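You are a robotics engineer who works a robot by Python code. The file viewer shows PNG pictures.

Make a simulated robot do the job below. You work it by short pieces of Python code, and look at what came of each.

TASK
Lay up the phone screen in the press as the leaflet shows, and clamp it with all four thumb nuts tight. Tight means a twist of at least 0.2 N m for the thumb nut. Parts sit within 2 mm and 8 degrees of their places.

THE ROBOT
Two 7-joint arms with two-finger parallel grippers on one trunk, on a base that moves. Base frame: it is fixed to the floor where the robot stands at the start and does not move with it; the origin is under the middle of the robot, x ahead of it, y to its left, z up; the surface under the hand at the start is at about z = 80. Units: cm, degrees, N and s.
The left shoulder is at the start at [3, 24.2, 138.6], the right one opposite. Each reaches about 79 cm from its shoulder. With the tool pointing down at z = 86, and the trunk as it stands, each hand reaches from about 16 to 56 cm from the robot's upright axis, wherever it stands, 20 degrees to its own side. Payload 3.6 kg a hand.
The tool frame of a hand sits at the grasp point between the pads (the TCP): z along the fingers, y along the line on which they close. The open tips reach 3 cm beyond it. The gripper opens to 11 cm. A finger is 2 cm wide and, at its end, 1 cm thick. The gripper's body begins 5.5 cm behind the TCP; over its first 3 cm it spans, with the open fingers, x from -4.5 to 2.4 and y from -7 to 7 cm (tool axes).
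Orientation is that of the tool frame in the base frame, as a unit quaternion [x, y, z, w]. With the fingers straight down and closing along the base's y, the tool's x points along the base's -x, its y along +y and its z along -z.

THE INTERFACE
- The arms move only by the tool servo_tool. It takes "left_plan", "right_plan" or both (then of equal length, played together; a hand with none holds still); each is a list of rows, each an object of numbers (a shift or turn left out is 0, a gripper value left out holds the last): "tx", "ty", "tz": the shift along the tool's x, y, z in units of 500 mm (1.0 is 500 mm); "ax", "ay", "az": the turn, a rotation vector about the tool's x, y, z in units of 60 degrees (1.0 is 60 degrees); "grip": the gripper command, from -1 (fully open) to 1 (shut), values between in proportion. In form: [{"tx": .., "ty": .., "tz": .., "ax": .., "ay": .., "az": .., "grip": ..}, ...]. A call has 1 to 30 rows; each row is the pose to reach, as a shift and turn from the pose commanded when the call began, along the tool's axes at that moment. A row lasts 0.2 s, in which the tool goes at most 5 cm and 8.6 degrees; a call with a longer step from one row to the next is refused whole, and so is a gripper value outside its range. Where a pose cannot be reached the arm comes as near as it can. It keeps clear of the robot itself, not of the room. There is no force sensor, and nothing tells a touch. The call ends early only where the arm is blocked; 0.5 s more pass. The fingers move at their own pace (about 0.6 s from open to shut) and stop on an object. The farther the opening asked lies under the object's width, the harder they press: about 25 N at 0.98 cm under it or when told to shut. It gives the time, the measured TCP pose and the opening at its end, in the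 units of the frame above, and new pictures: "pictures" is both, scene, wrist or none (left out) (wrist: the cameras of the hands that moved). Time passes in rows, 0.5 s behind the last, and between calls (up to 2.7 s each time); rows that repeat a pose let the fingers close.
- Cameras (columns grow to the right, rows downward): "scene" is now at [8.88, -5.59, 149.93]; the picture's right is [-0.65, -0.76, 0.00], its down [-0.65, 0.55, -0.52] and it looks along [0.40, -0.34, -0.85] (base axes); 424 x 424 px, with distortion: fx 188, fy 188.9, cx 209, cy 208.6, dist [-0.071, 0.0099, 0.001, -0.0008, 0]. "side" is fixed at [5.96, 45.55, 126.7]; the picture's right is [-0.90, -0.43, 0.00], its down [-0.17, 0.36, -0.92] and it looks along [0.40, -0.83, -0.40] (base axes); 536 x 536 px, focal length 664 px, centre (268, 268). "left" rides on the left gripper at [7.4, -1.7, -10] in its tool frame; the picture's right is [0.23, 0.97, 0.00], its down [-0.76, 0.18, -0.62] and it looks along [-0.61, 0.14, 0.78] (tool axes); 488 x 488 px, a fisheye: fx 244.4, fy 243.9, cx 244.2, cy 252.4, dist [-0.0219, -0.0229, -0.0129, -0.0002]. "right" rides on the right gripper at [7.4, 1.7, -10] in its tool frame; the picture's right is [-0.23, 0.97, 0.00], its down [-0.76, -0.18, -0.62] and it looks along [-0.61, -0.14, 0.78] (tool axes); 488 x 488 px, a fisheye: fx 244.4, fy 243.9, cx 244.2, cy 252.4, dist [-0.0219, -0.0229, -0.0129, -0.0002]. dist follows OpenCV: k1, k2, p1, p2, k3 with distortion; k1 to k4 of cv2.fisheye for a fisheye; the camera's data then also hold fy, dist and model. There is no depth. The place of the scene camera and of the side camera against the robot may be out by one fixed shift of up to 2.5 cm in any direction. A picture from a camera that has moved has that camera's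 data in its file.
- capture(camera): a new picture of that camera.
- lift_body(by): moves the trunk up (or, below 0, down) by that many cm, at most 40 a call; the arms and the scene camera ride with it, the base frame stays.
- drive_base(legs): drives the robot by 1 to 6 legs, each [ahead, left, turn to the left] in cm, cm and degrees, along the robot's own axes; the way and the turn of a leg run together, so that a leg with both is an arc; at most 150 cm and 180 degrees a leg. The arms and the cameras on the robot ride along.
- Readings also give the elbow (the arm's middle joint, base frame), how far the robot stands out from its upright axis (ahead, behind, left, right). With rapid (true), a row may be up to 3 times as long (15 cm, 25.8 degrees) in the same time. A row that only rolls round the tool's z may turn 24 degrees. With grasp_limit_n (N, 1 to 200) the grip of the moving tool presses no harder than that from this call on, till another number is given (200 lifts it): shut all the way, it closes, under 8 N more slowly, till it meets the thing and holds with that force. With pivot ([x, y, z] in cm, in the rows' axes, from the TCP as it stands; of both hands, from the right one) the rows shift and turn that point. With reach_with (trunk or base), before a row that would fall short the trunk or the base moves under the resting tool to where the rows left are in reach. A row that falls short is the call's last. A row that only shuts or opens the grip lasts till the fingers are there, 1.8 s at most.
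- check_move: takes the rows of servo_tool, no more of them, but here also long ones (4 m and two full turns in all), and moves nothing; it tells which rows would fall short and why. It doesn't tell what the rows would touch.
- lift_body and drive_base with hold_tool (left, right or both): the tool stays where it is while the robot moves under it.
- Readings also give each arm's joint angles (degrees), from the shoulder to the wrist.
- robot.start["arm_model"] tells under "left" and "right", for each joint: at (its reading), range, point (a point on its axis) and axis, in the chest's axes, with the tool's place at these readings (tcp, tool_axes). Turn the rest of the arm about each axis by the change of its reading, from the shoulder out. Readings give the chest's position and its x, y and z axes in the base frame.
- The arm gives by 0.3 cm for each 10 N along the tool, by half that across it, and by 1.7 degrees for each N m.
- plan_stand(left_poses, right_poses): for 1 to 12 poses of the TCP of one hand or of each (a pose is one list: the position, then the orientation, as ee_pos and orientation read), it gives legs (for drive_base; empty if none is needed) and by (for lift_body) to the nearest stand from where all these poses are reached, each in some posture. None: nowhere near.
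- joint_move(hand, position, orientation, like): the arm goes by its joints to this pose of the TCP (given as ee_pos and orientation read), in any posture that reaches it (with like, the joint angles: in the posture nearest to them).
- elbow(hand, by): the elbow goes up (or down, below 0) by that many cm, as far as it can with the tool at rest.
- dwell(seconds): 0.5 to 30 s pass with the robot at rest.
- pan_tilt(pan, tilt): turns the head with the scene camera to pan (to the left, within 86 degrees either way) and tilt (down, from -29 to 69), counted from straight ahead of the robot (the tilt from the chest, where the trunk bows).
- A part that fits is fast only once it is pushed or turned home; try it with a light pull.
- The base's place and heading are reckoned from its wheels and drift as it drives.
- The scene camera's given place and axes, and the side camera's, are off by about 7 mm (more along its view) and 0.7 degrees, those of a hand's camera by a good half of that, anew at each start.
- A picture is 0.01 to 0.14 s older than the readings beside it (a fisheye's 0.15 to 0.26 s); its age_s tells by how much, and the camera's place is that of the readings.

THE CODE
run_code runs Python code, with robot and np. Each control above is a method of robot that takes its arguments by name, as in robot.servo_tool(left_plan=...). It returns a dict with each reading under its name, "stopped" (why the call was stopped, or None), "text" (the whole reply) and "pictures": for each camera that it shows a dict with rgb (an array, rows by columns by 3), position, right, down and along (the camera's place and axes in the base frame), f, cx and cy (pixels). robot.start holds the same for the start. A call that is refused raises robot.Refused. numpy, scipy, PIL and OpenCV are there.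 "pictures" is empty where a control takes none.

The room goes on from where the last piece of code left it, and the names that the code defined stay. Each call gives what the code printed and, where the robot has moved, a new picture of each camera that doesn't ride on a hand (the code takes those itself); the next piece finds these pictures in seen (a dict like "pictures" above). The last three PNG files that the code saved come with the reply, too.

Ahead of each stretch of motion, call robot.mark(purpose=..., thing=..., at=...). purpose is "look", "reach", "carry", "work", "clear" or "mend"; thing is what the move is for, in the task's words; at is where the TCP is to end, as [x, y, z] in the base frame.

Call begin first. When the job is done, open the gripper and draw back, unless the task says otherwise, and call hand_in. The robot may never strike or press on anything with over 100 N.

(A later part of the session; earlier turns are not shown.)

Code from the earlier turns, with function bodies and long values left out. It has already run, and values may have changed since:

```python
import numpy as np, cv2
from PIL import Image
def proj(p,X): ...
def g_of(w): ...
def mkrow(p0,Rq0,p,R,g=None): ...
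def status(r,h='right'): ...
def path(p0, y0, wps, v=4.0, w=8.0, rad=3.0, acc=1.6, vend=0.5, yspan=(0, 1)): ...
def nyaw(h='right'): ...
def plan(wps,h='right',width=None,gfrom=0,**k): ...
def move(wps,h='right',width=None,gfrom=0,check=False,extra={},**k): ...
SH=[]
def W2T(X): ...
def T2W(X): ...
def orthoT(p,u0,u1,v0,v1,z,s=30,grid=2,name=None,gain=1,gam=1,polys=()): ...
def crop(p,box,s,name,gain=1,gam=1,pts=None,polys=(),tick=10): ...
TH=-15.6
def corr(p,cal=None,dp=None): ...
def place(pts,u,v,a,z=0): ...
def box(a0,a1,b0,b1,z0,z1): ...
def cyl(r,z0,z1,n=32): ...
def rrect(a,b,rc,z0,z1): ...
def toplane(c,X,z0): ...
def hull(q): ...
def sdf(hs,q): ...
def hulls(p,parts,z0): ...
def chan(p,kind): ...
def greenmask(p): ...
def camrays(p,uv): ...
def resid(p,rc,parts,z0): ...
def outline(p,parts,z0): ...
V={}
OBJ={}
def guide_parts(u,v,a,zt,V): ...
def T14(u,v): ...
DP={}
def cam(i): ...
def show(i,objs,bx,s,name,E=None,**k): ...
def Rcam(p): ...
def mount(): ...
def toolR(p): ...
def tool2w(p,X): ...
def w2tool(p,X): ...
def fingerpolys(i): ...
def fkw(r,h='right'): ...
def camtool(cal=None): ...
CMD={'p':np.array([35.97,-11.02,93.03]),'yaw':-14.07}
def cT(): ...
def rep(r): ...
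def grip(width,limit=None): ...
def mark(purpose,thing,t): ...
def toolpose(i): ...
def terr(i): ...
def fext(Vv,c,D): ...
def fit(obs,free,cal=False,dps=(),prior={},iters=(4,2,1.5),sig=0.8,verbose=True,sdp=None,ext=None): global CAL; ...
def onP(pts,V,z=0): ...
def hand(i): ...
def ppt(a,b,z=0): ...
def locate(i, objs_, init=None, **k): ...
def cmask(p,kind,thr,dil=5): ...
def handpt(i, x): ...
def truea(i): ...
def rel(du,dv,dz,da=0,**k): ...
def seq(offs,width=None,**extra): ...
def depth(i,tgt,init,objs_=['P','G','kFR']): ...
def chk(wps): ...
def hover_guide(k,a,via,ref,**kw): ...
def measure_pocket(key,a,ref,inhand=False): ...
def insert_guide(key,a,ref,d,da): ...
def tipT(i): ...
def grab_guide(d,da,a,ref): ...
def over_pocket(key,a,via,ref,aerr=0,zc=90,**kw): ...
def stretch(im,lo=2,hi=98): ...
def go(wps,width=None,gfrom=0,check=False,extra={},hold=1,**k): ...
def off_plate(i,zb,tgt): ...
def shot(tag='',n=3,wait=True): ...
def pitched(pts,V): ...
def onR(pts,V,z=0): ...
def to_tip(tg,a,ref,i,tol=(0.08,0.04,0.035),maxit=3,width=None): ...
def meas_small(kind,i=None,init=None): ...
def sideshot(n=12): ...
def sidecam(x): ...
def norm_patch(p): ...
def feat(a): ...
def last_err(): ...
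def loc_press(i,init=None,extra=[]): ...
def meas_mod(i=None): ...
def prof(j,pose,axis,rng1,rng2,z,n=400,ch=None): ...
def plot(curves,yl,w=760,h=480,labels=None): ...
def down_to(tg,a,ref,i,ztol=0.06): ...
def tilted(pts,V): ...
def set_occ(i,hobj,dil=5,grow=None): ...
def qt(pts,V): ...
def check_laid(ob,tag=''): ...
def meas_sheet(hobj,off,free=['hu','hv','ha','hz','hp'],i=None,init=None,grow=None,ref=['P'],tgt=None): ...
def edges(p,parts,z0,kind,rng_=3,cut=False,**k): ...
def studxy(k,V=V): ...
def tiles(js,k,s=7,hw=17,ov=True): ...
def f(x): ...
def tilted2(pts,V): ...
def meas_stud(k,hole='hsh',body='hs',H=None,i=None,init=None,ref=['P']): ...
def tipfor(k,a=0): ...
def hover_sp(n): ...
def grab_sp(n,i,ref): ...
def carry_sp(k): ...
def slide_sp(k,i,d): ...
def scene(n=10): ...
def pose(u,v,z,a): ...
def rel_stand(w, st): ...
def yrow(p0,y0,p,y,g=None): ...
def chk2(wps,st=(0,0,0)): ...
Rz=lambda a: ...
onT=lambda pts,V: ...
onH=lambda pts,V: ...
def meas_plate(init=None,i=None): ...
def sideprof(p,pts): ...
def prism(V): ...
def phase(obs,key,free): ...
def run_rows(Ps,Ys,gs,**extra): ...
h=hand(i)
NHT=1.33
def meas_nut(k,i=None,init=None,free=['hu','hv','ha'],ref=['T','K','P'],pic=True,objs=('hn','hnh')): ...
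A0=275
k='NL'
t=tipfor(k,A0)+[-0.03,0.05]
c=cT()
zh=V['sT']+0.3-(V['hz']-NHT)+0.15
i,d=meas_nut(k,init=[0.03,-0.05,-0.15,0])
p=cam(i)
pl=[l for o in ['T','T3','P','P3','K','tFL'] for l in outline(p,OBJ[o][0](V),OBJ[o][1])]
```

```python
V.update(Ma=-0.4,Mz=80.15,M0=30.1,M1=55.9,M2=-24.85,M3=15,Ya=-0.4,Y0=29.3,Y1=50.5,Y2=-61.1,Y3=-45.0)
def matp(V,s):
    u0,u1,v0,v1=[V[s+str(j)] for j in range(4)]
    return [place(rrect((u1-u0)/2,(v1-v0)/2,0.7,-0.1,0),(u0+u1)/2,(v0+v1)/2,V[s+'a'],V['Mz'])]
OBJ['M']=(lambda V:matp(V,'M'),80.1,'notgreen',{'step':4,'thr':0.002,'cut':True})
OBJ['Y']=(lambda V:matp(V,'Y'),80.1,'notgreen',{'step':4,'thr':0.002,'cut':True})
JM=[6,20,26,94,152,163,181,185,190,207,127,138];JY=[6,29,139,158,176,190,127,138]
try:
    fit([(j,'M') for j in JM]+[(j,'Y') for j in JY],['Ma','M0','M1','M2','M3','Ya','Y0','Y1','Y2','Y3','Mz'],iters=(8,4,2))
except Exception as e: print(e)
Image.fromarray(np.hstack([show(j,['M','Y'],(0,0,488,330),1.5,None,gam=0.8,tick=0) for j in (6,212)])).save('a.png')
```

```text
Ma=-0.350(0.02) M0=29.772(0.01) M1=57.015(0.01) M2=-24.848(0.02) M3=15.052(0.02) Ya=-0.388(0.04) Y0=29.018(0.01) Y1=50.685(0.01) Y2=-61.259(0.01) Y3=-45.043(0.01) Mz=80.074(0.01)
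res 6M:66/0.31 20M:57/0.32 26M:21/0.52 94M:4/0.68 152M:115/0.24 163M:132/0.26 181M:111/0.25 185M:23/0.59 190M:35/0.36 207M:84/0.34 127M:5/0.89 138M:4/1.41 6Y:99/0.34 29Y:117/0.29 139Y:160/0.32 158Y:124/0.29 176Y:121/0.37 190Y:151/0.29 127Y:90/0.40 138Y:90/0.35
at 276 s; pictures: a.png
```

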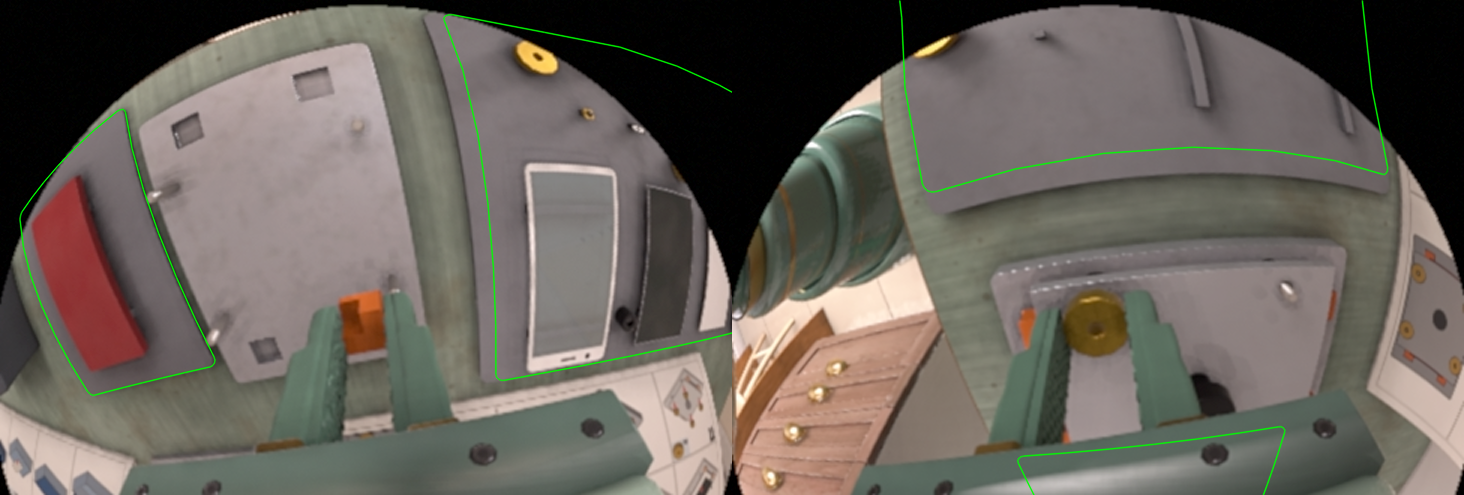

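```python
V['M2']=-26.2
JM=[6,20,26,94,152,163,181,185,190,207,127,138,129,167,197]
fit([(j,'M') for j in JM]+[(j,'Y') for j in JY],['Ma','M0','M1','M2','M3','Ya','Y0','Y1','Y2','Y3','Mz'],iters=(6,3,2))
OBJ['P3']=(lambda V:[onP(rrect(V['Pl'],V['Pw'],0.5,-V['Pt'],0),V)],80.8,'notgreen',{'step':3,'thr':0.002,'cut':True})
OBJ['T3']=(lambda V:[onT(box(-V['Tl'],V['Tl'],-V['Tw'],V['Tw'],-V['Tt'],0),V)],83.2,'bright',{'step':3,'thr':0.008,'cut':True})
V.update(Pt=1.25,Tt=0.6)
locate(i,['M','K'],init=[0.0,0.1,-0.15,0])
fit([(i,'P3'),(i,'T3')],['Pt','Tt'],iters=(2,1.5))
p=cam(i);pl=[l for o in ['T','T3','P','P3','K','M'] for l in outline(p,OBJ[o][0](V),OBJ[o][1])]+[proj(p,T2W(place(cyl(0.2,V['sT'],V['sT'])[:32],*studxy('FL'),0)))]
Image.fromarray(np.vstack([crop(p,(120,105,440,290),4.4,None,gam=0.9,polys=pl),np.hstack([crop(p,(350,180,394,215),16,None,gam=0.9),crop(p,(350,180,394,215),16,None,gam=0.9,polys=pl)])])).save('a.png')
```

```text
Ma=-0.354(0.02) M0=29.766(0.01) M1=56.990(0.01) M2=-26.175(0.00) M3=15.018(0.01) Ya=-0.367(0.04) Y0=29.030(0.01) Y1=50.652(0.01) Y2=-61.220(0.01) Y3=-45.041(0.01) Mz=80.115(0.01)
res 6M:105/0.25 20M:92/0.27 26M:39/0.42 94M:41/0.25 152M:169/0.30 163M:164/0.32 181M:139/0.28 185M:57/0.58 190M:62/0.30 207M:121/0.33 127M:32/0.57 138M:31/0.60 129M:105/0.40 167M:108/0.27 197M:42/0.36 6Y:99/0.34 29Y:117/0.26 139Y:160/0.34 158Y:124/0.28 176Y:121/0.35 190Y:150/0.28 127Y:87/0.44 138Y:85/0.39
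dp 212 [-0.04 -0.07  0.02  0.15  0.02 -0.13] true-cmd [-0.03  0.14 -0.15 -0.09 -0.11 -0.11]
res 212M:84/0.24 212K:16/0.12
Pt=1.327(0.03) Tt=0.774(0.02)
res 212P3:124/0.47 212T3:105/0.16
at 276 s; pictures: a.png
```

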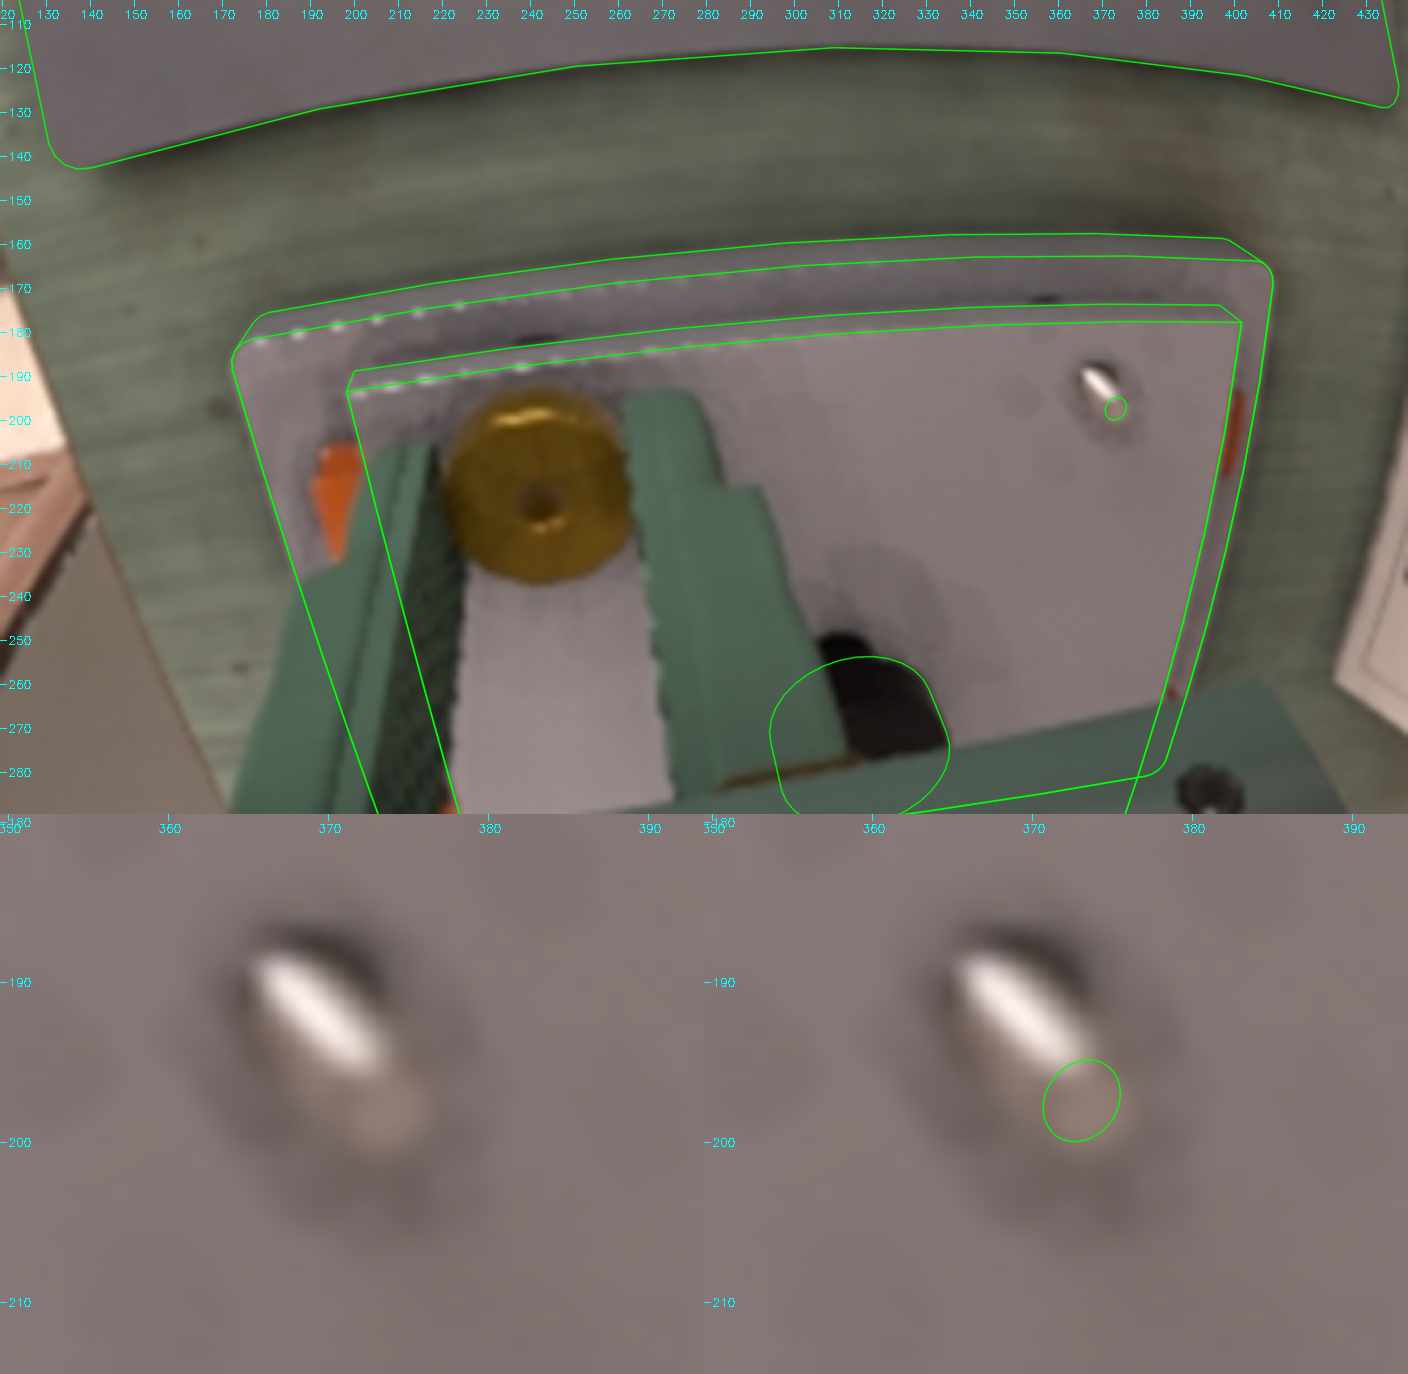

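```python
NREF=['M','Y','K','T3','P3']
V.update(hu=-0.07,hv=0.01,ha=-1)
i,d=meas_nut('NL',i=212,ref=NREF,objs=('hn',))
```

```text
hu=-0.099(0.01) hv=0.030(0.01) ha=-1.862(1.85)
res 213hn:113/0.14
dp 212 [ 0.09 -0.01 -0.04  0.16 -0.   -0.16] true-cmd [-0.02  0.13 -0.18  0.01 -0.02 -0.16]
res 212M:82/0.29 212K:16/0.16 212T3:106/0.12 212P3:118/0.32
d [ 0.024 -0.212] bottom z 84.61 tip [ 37.63 -31.13  84.94] a 274.84
at 276 s; pictures: b.png, a.png
```

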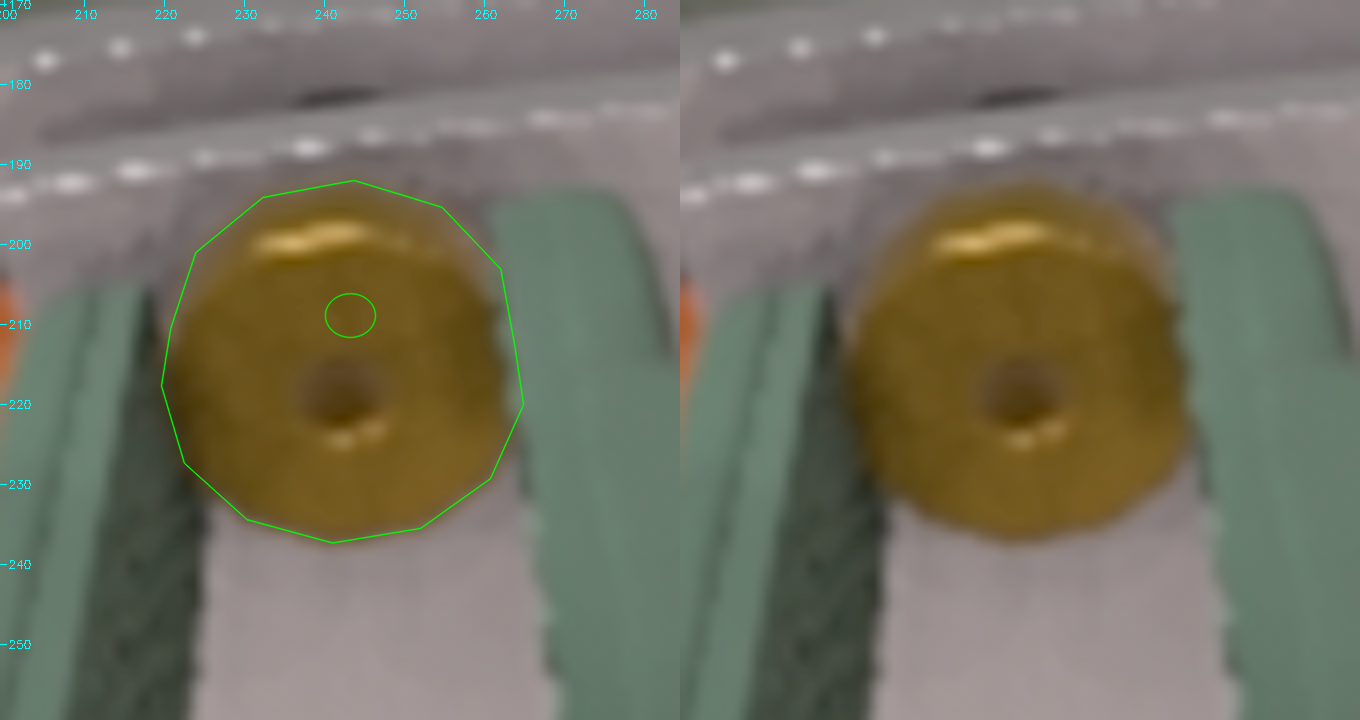

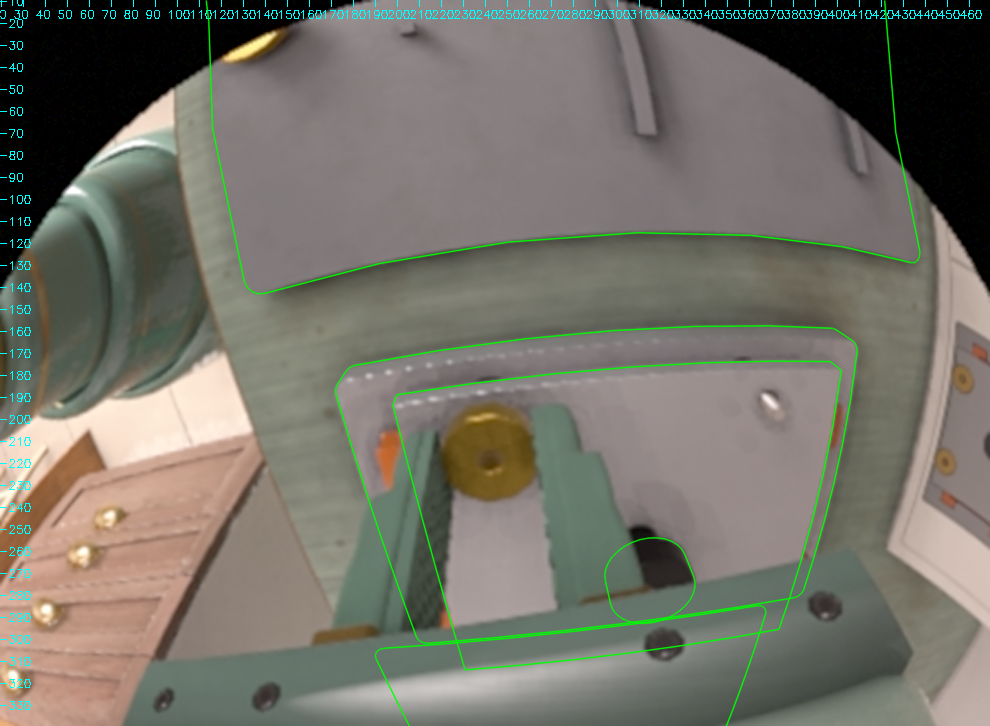

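```python
A=[];b=[];b2=[];tags=[]
for j in [4,8,23,25,29,31,35,37,39,43,49,61,82,85,86,90,94,100,121,134,143,158,167,176,185,207,208,212,3,21,27,44,62,79,95,117,129,163,172,181,190,197]:
    if j not in DP: continue
    a=np.radians(SH[j]['cyaw']-TH);c,s=np.cos(a),np.sin(a);e=terr(j)
    t,Rt=toolpose(j);e2=W2T(t-SH[j]['ee'])
    A+=[[1,0,-c,s],[0,1,-s,-c]];b+=[e[0],e[1]];b2+=list(e2[:2]);tags.append((j,round(np.degrees(a)),np.round(e[:2],2).tolist(),np.round(e2[:2],2).tolist()))
for bb in (b,b2):
    x,*_=np.linalg.lstsq(np.array(A),np.array(bb),rcond=None);print('E, axis',np.round(x,3),np.std(np.array(A)@x-bb))
print([t for t in tags if abs(t[1])>20])
```

```text
E, axis [-0.004 -0.022  0.056  0.019] 0.09223034295416094
E, axis [ 0.033 -0.05   0.064  0.014] 0.08716601070994329
[(4, 97, [-0.01, 0.02], [-0.09, 0.15]), (29, 90, [0.07, -0.14], [-0.01, -0.13]), (31, 89, [0.12, -0.16], [0.11, -0.26]), (35, 90, [-0.14, 0.16], [-0.05, 0.02]), (37, -91, [0.0, -0.09], [0.1, -0.11]), (39, -90, [-0.04, -0.09], [-0.09, -0.05]), (43, -90, [0.03, -0.05], [0.0, -0.01]), (82, 90, [0.08, -0.16], [0.14, -0.03]), (85, 90, [0.01, -0.06], [0.05, -0.18]), (86, 90, [0.04, -0.11], [0.08, -0.24]), (90, 90, [-0.0, -0.19], [0.07, -0.24]), (94, 45, [0.02, -0.14], [-0.03, -0.15]), (207, 134, [0.09, -0.01], [0.14, 0.05]), (208, 134, [0.08, 0.04], [0.17, -0.1]), (212, 275, [-0.02, 0.13], [0.14, 0.09])]
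at 276 s; pictures: none, as the robot has not moved
```

```python
rel(0.02,-0.19,-0.15,0,hold=0)
i,d=meas_nut('NL',ref=NREF,objs=('hn',))
```

```text
t 276.6 cmdT [ 37.66 -31.45  88.18 275.  ] meas-cmd [-0.13  0.24 -0.2 ] -0.27 tilt [0. 0.] w 2.48 q [  50   67  -77  135   86  -98 -150] elz 113.08 chz 123.58 stop None
shot 214 nut NL cam-cmd(tool) [ 7.59  1.49 -9.85] rot [-0.05 -0.08  0.15]
hu=-0.097(0.01) hv=0.024(0.01) ha=-2.222(1.98)
res 215hn:110/0.18
dp 214 [ 0.1  -0.07 -0.03  0.28 -0.08  0.01] true-cmd [-0.06  0.14 -0.18  0.04 -0.1  -0.17]
res 214M:82/0.24 214K:16/0.14 214T3:108/0.16 214P3:125/0.40
d [ 0.054 -0.028] bottom z 84.46 tip [ 37.6  -31.32  84.79] a 274.83
at 277 s; pictures: scene, side, b.png, a.png
```

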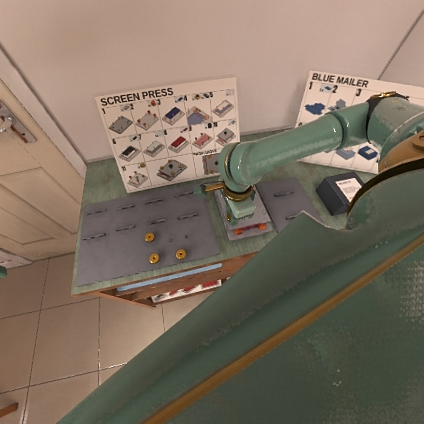

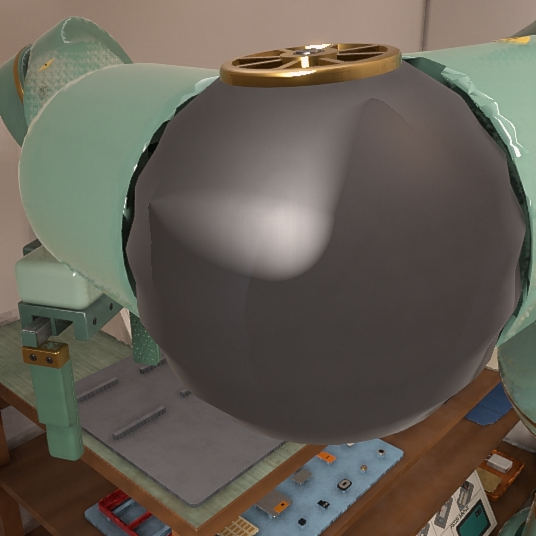

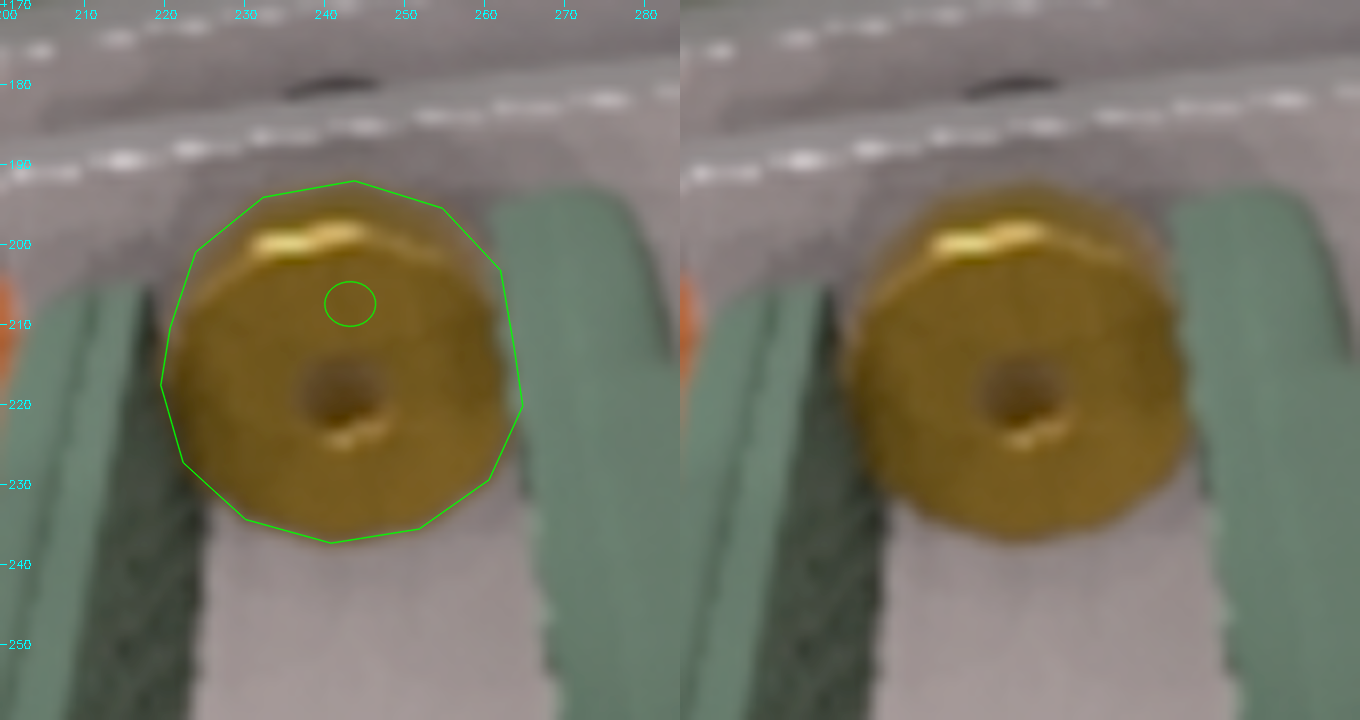

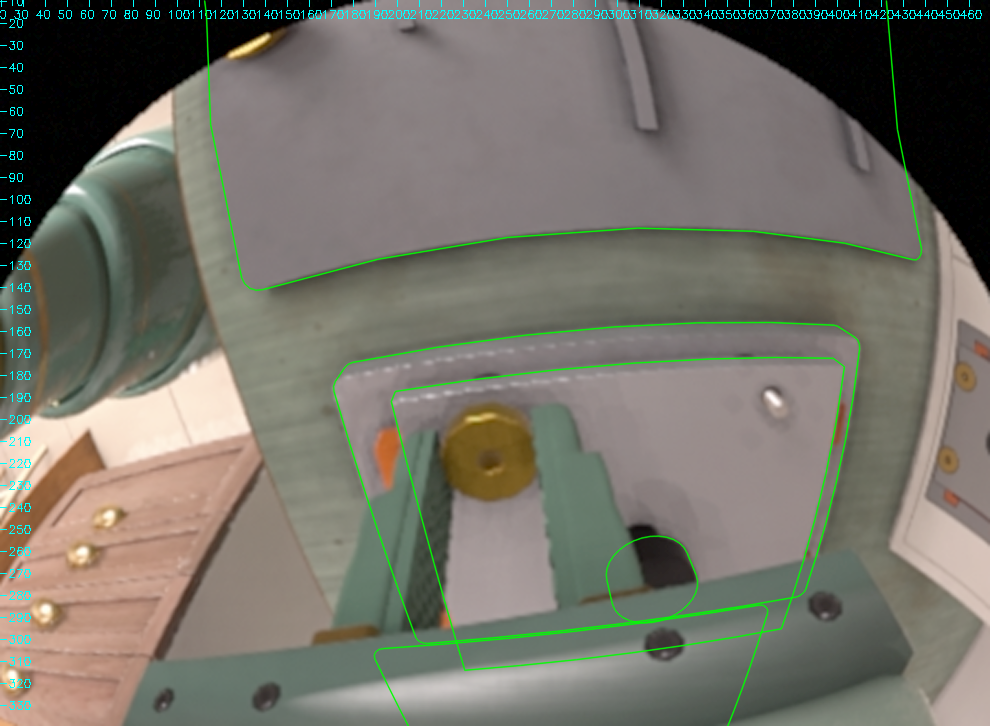

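```python
seq([[0.04,-0.03,-0.1],[0.04,-0.03,-0.3],[0.04,-0.03,-0.5]])
i,d=meas_nut('NL',ref=NREF,objs=('hn',))
```

```text
t 278.4 cmdT [ 37.7  -31.48  87.68 275.  ] meas-cmd [-0.1   0.08 -0.08] -0.27 tilt [0. 0.] w 2.43 q [  49   67  -77  135   85  -97 -151] elz 112.91 chz 123.58 stop None
shot 216 nut NL cam-cmd(tool) [ 7.42  1.59 -9.89] rot [-0.06  0.05  0.11]
hu=-0.104(0.01) hv=0.028(0.01) ha=-7.243(1.90)
res 217hn:111/0.19
dp 216 [ 0.05 -0.03 -0.11  0.23  0.04  0.02] true-cmd [-0.03  0.11 -0.14  0.11 -0.07 -0.22]
res 216M:82/0.23 216K:15/0.08 216T3:107/0.11 216P3:131/0.41
d [-0.023  0.022] bottom z 83.99 tip [ 37.68 -31.37  84.32] a 274.78
at 279 s; pictures: scene, side, b.png, a.png
```

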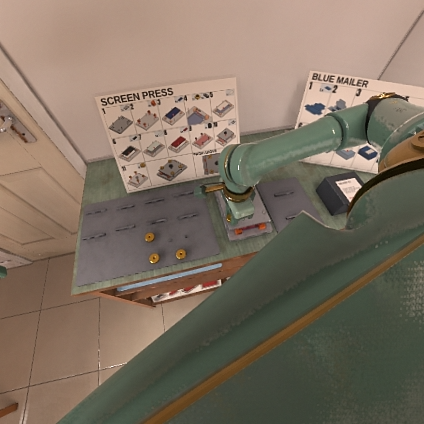

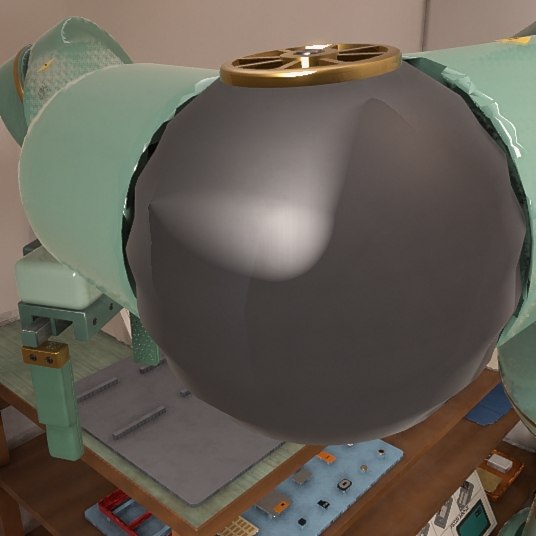

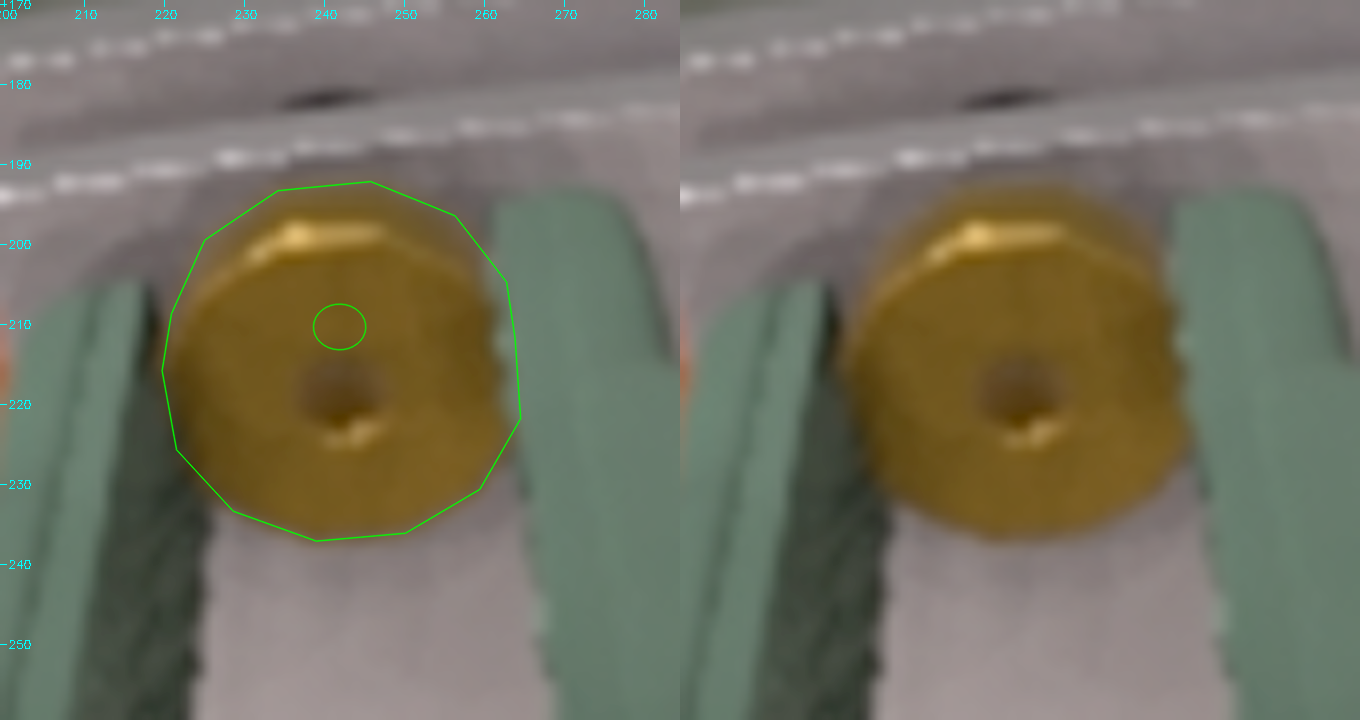

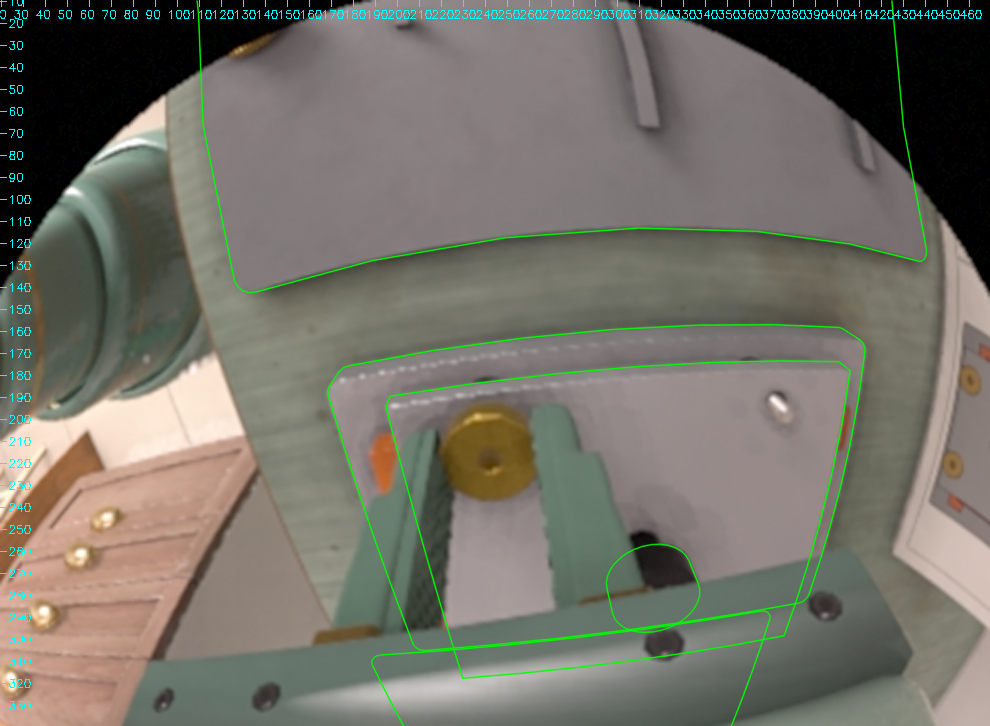

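```python
seq([[-0.01,0.01,-0.15],[-0.01,0.01,-0.3]])
i,d=meas_nut('NL',ref=NREF,objs=('hn',))
```

```text
t 279.6 cmdT [ 37.69 -31.47  87.38 275.  ] meas-cmd [-0.15 -0.07  0.24] -0.11 tilt [0.02 0.16] w 2.43 q [  49   67  -77  135   84  -97 -151] elz 112.83 chz 123.51 stop None
shot 218 nut NL cam-cmd(tool) [  7.43   1.55 -10.06] rot [-0.13 -0.08  0.11]
hu=-0.102(0.01) hv=0.031(0.01) ha=-8.740(1.86)
res 219hn:110/0.15
dp 218 [ 0.14 -0.04 -0.07  0.22  0.06 -0.01] true-cmd [-0.08  0.11  0.02  0.07 -0.13 -0.18]
res 218M:81/0.30 218K:14/0.07 218T3:104/0.15 218P3:126/0.51
d [0.034 0.018] bottom z 83.85 tip [ 37.62 -31.37  84.18] a 274.82
at 280 s; pictures: scene, side, b.png, a.png
```

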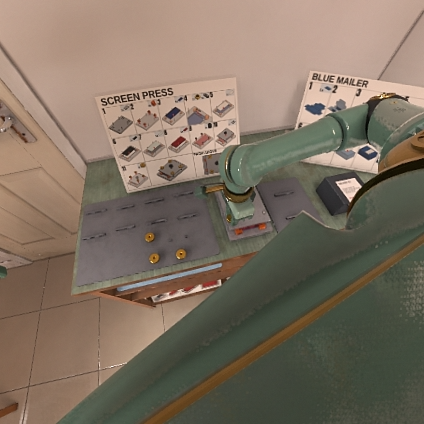

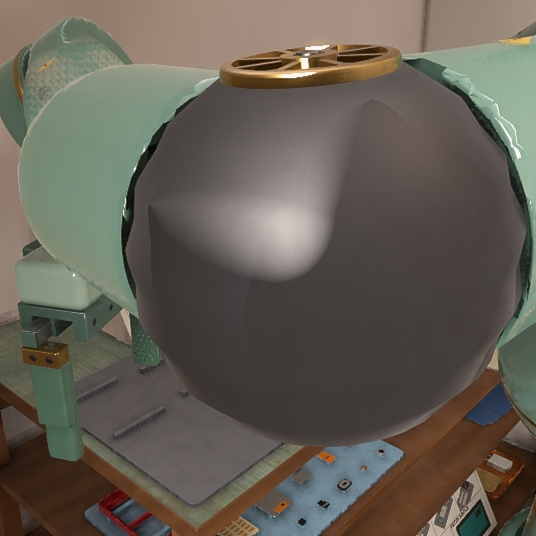

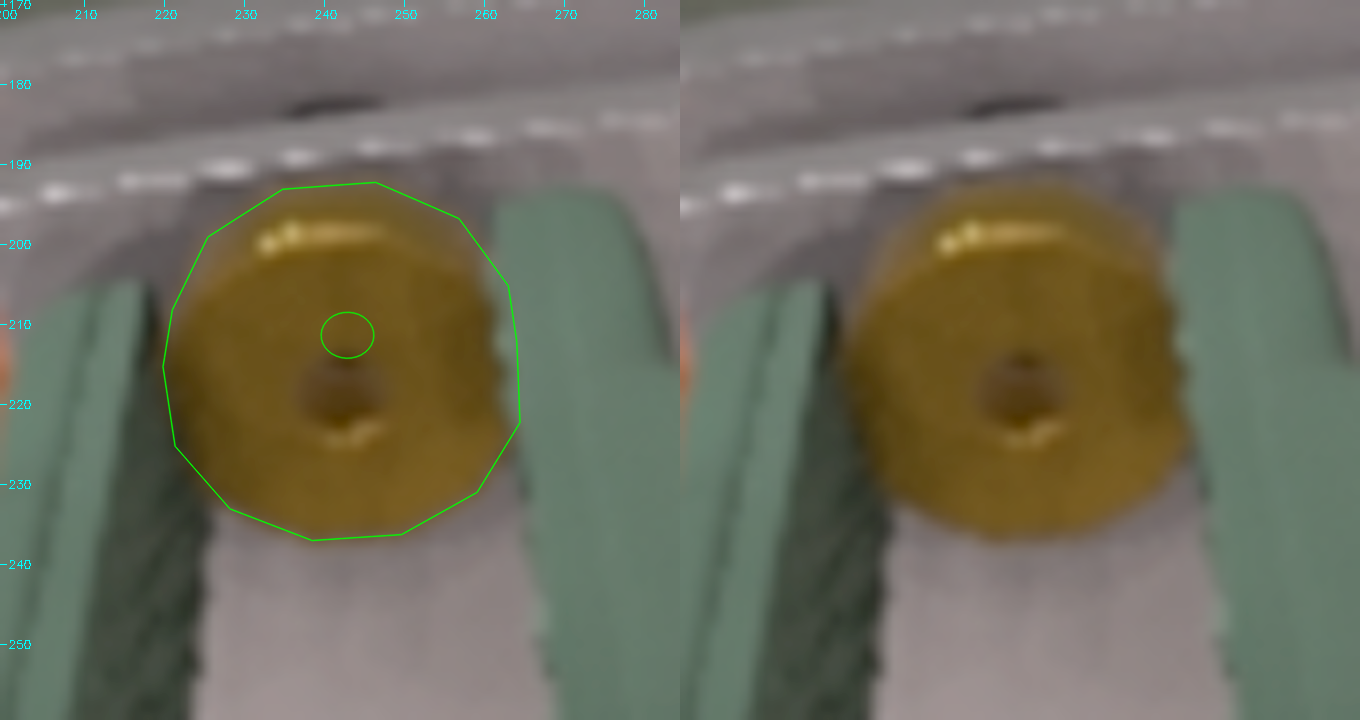

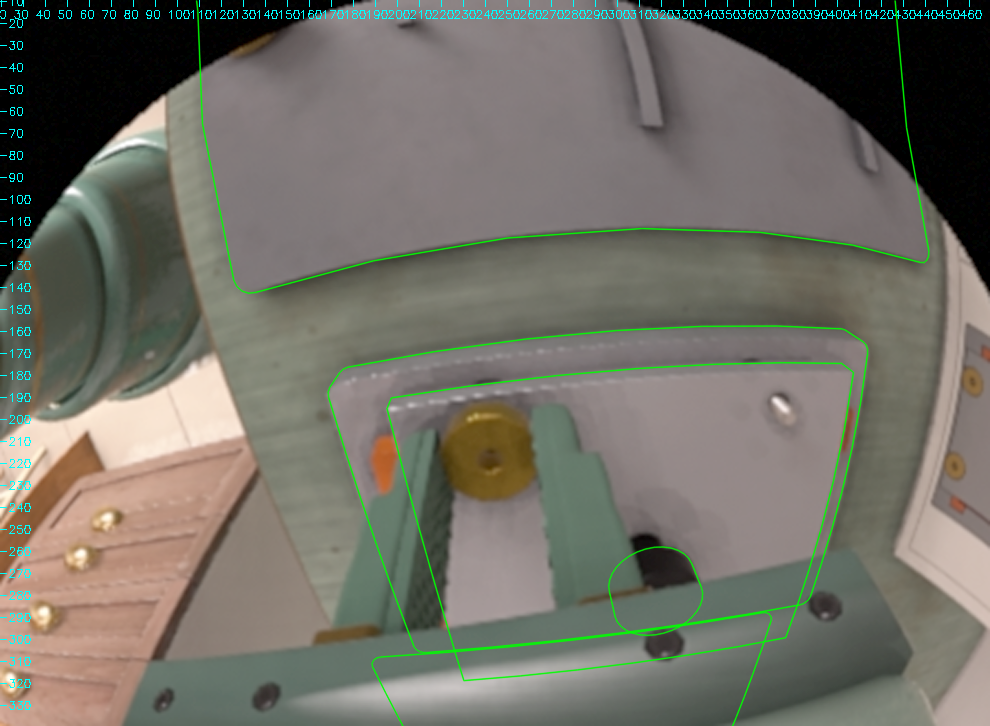

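```python
AX=np.array([0.06,0.02])
def turn_about(da,dz=0,step=8.4,off=None,**extra):
    c=cT();off=np.array([V['hu'],V['hv']])-AX if off is None else np.array(off)
    R2=lambda a:place([[off[0],off[1],0]],0,0,a)[0]
    ctr=c[:3]+R2(c[3]);n=int(np.ceil(abs(da)/step));fr=np.arange(1,n+1)/n
    Ps=[T2W(ctr-R2(c[3]+f*da)+[0,0,f*dz]) for f in fr]
    return run_rows(Ps,[CMD['yaw']+f*da for f in fr],[None]*n,**extra)
mark('work','thumb nut',cT())
turn_about(-155,-0.03)
i,d=meas_nut('NL',ref=NREF,objs=('hn',),init=[0,0,0,0])
```

```text
t 284.3 cmdT [ 37.62 -31.17  87.35 120.  ] meas-cmd [-0.01  0.13  0.09] -0.18 tilt [-0.09  0.07] w 2.42 q [ 45  66 -73 134  85 -99   4] elz 111.85 chz 123.5 stop None
shot 220 nut NL cam-cmd(tool) [  7.26   1.88 -10.  ] rot [-0.13 -0.02  0.22]
hu=-0.066(0.01) hv=0.010(0.01) ha=-8.959(2.04)
res 221hn:106/0.20
dp 220 [ 0.02 -0.01  0.    0.07 -0.18  0.06] true-cmd [-0.   -0.04  0.02 -0.02  0.12 -0.22]
res 220M:58/0.42 220Y:35/0.59 220K:86/0.20 220T3:211/0.21 220P3:118/0.38
d [0.034 0.027] bottom z 83.82 tip [ 37.62 -31.21  84.15] a 119.78
at 285 s; pictures: scene, side, b.png, a.png
```

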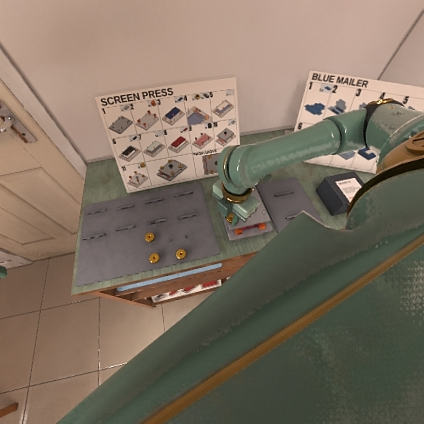

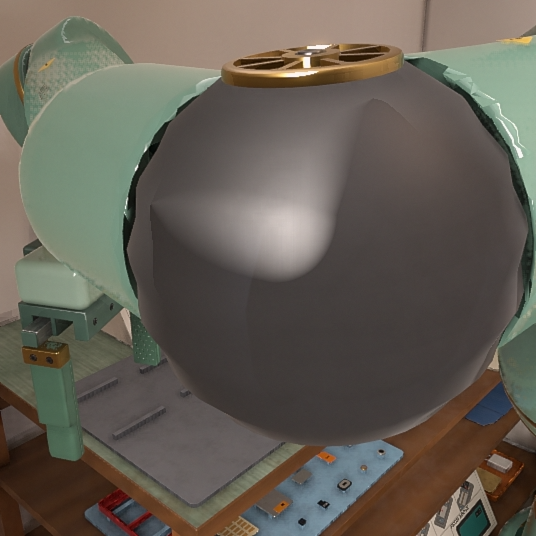

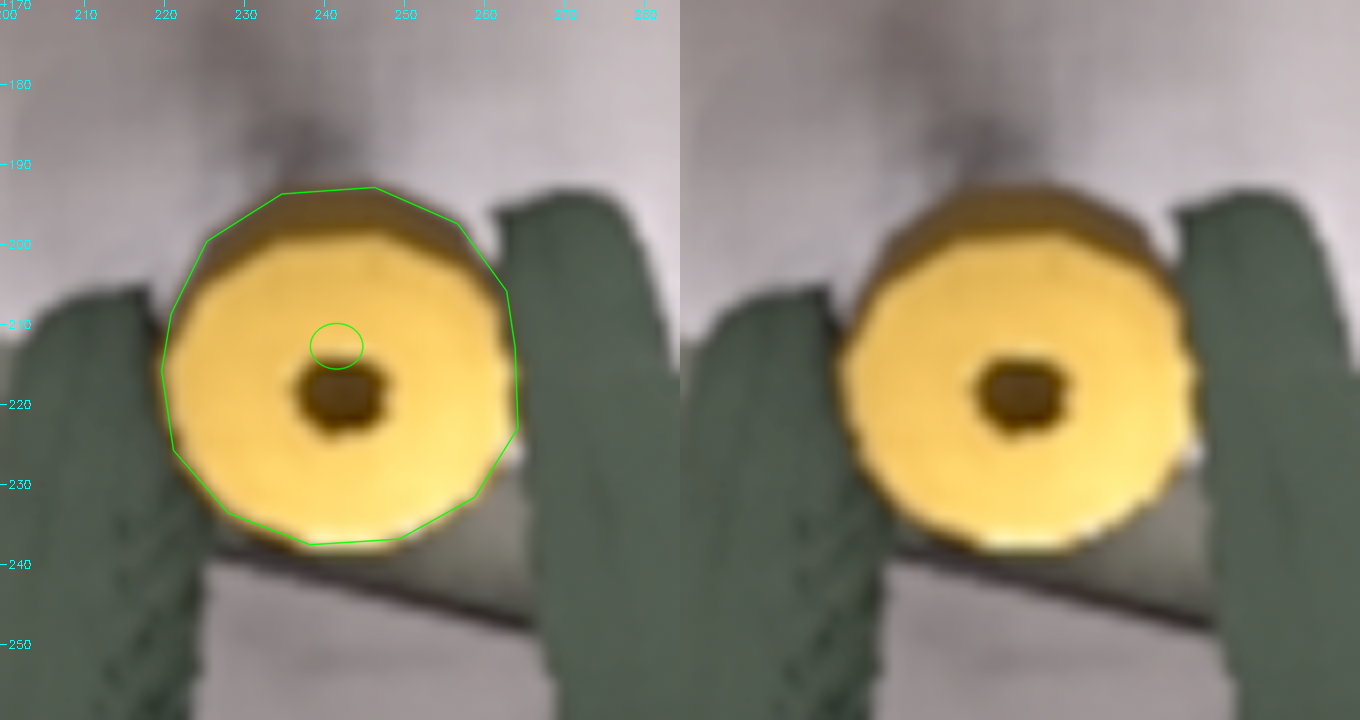

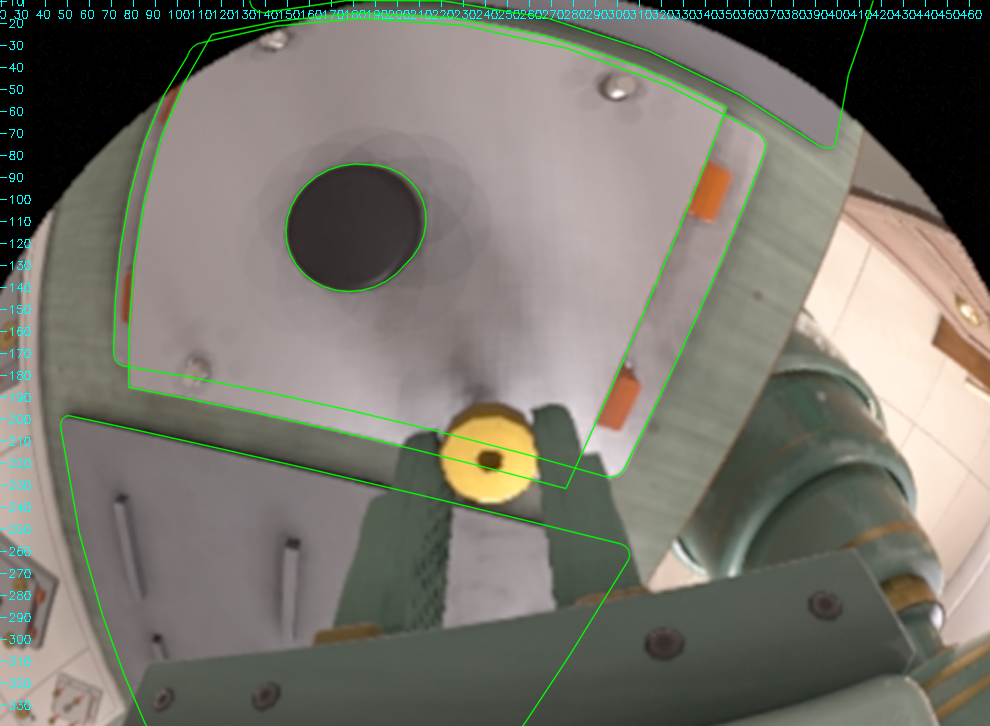

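```python
turn_about(-160,-0.045)
i,d=meas_nut('NL',ref=NREF,objs=('hn',),init=[0,0,0,0])
```

```text
t 289.2 cmdT [ 37.79 -31.34  87.3  -40.  ] meas-cmd [-0.06  0.05  0.08] -0.09 tilt [-0.41  0.21] w 2.42 q [  42   66  -69  134   86 -100  163] elz 111.57 chz 123.5 stop None
shot 222 nut NL cam-cmd(tool) [  7.38   1.63 -10.16] rot [0.11 0.41 0.14]
hu=-0.087(0.01) hv=0.034(0.01) ha=-6.508(2.03)
res 223hn:102/0.24
dp 222 [-0.02 -0.    0.05  0.12  0.1  -0.07] true-cmd [-0.12 -0.02 -0.01  0.16  0.37 -0.1 ]
res 222M:95/0.27 222Y:28/0.12 222K:5/0.21 222T3:96/0.23 222P3:126/0.36
d [0.045 0.033] bottom z 83.75 tip [ 37.68 -31.36  84.08] a -40.1
at 290 s; pictures: scene, side, b.png, a.png
```

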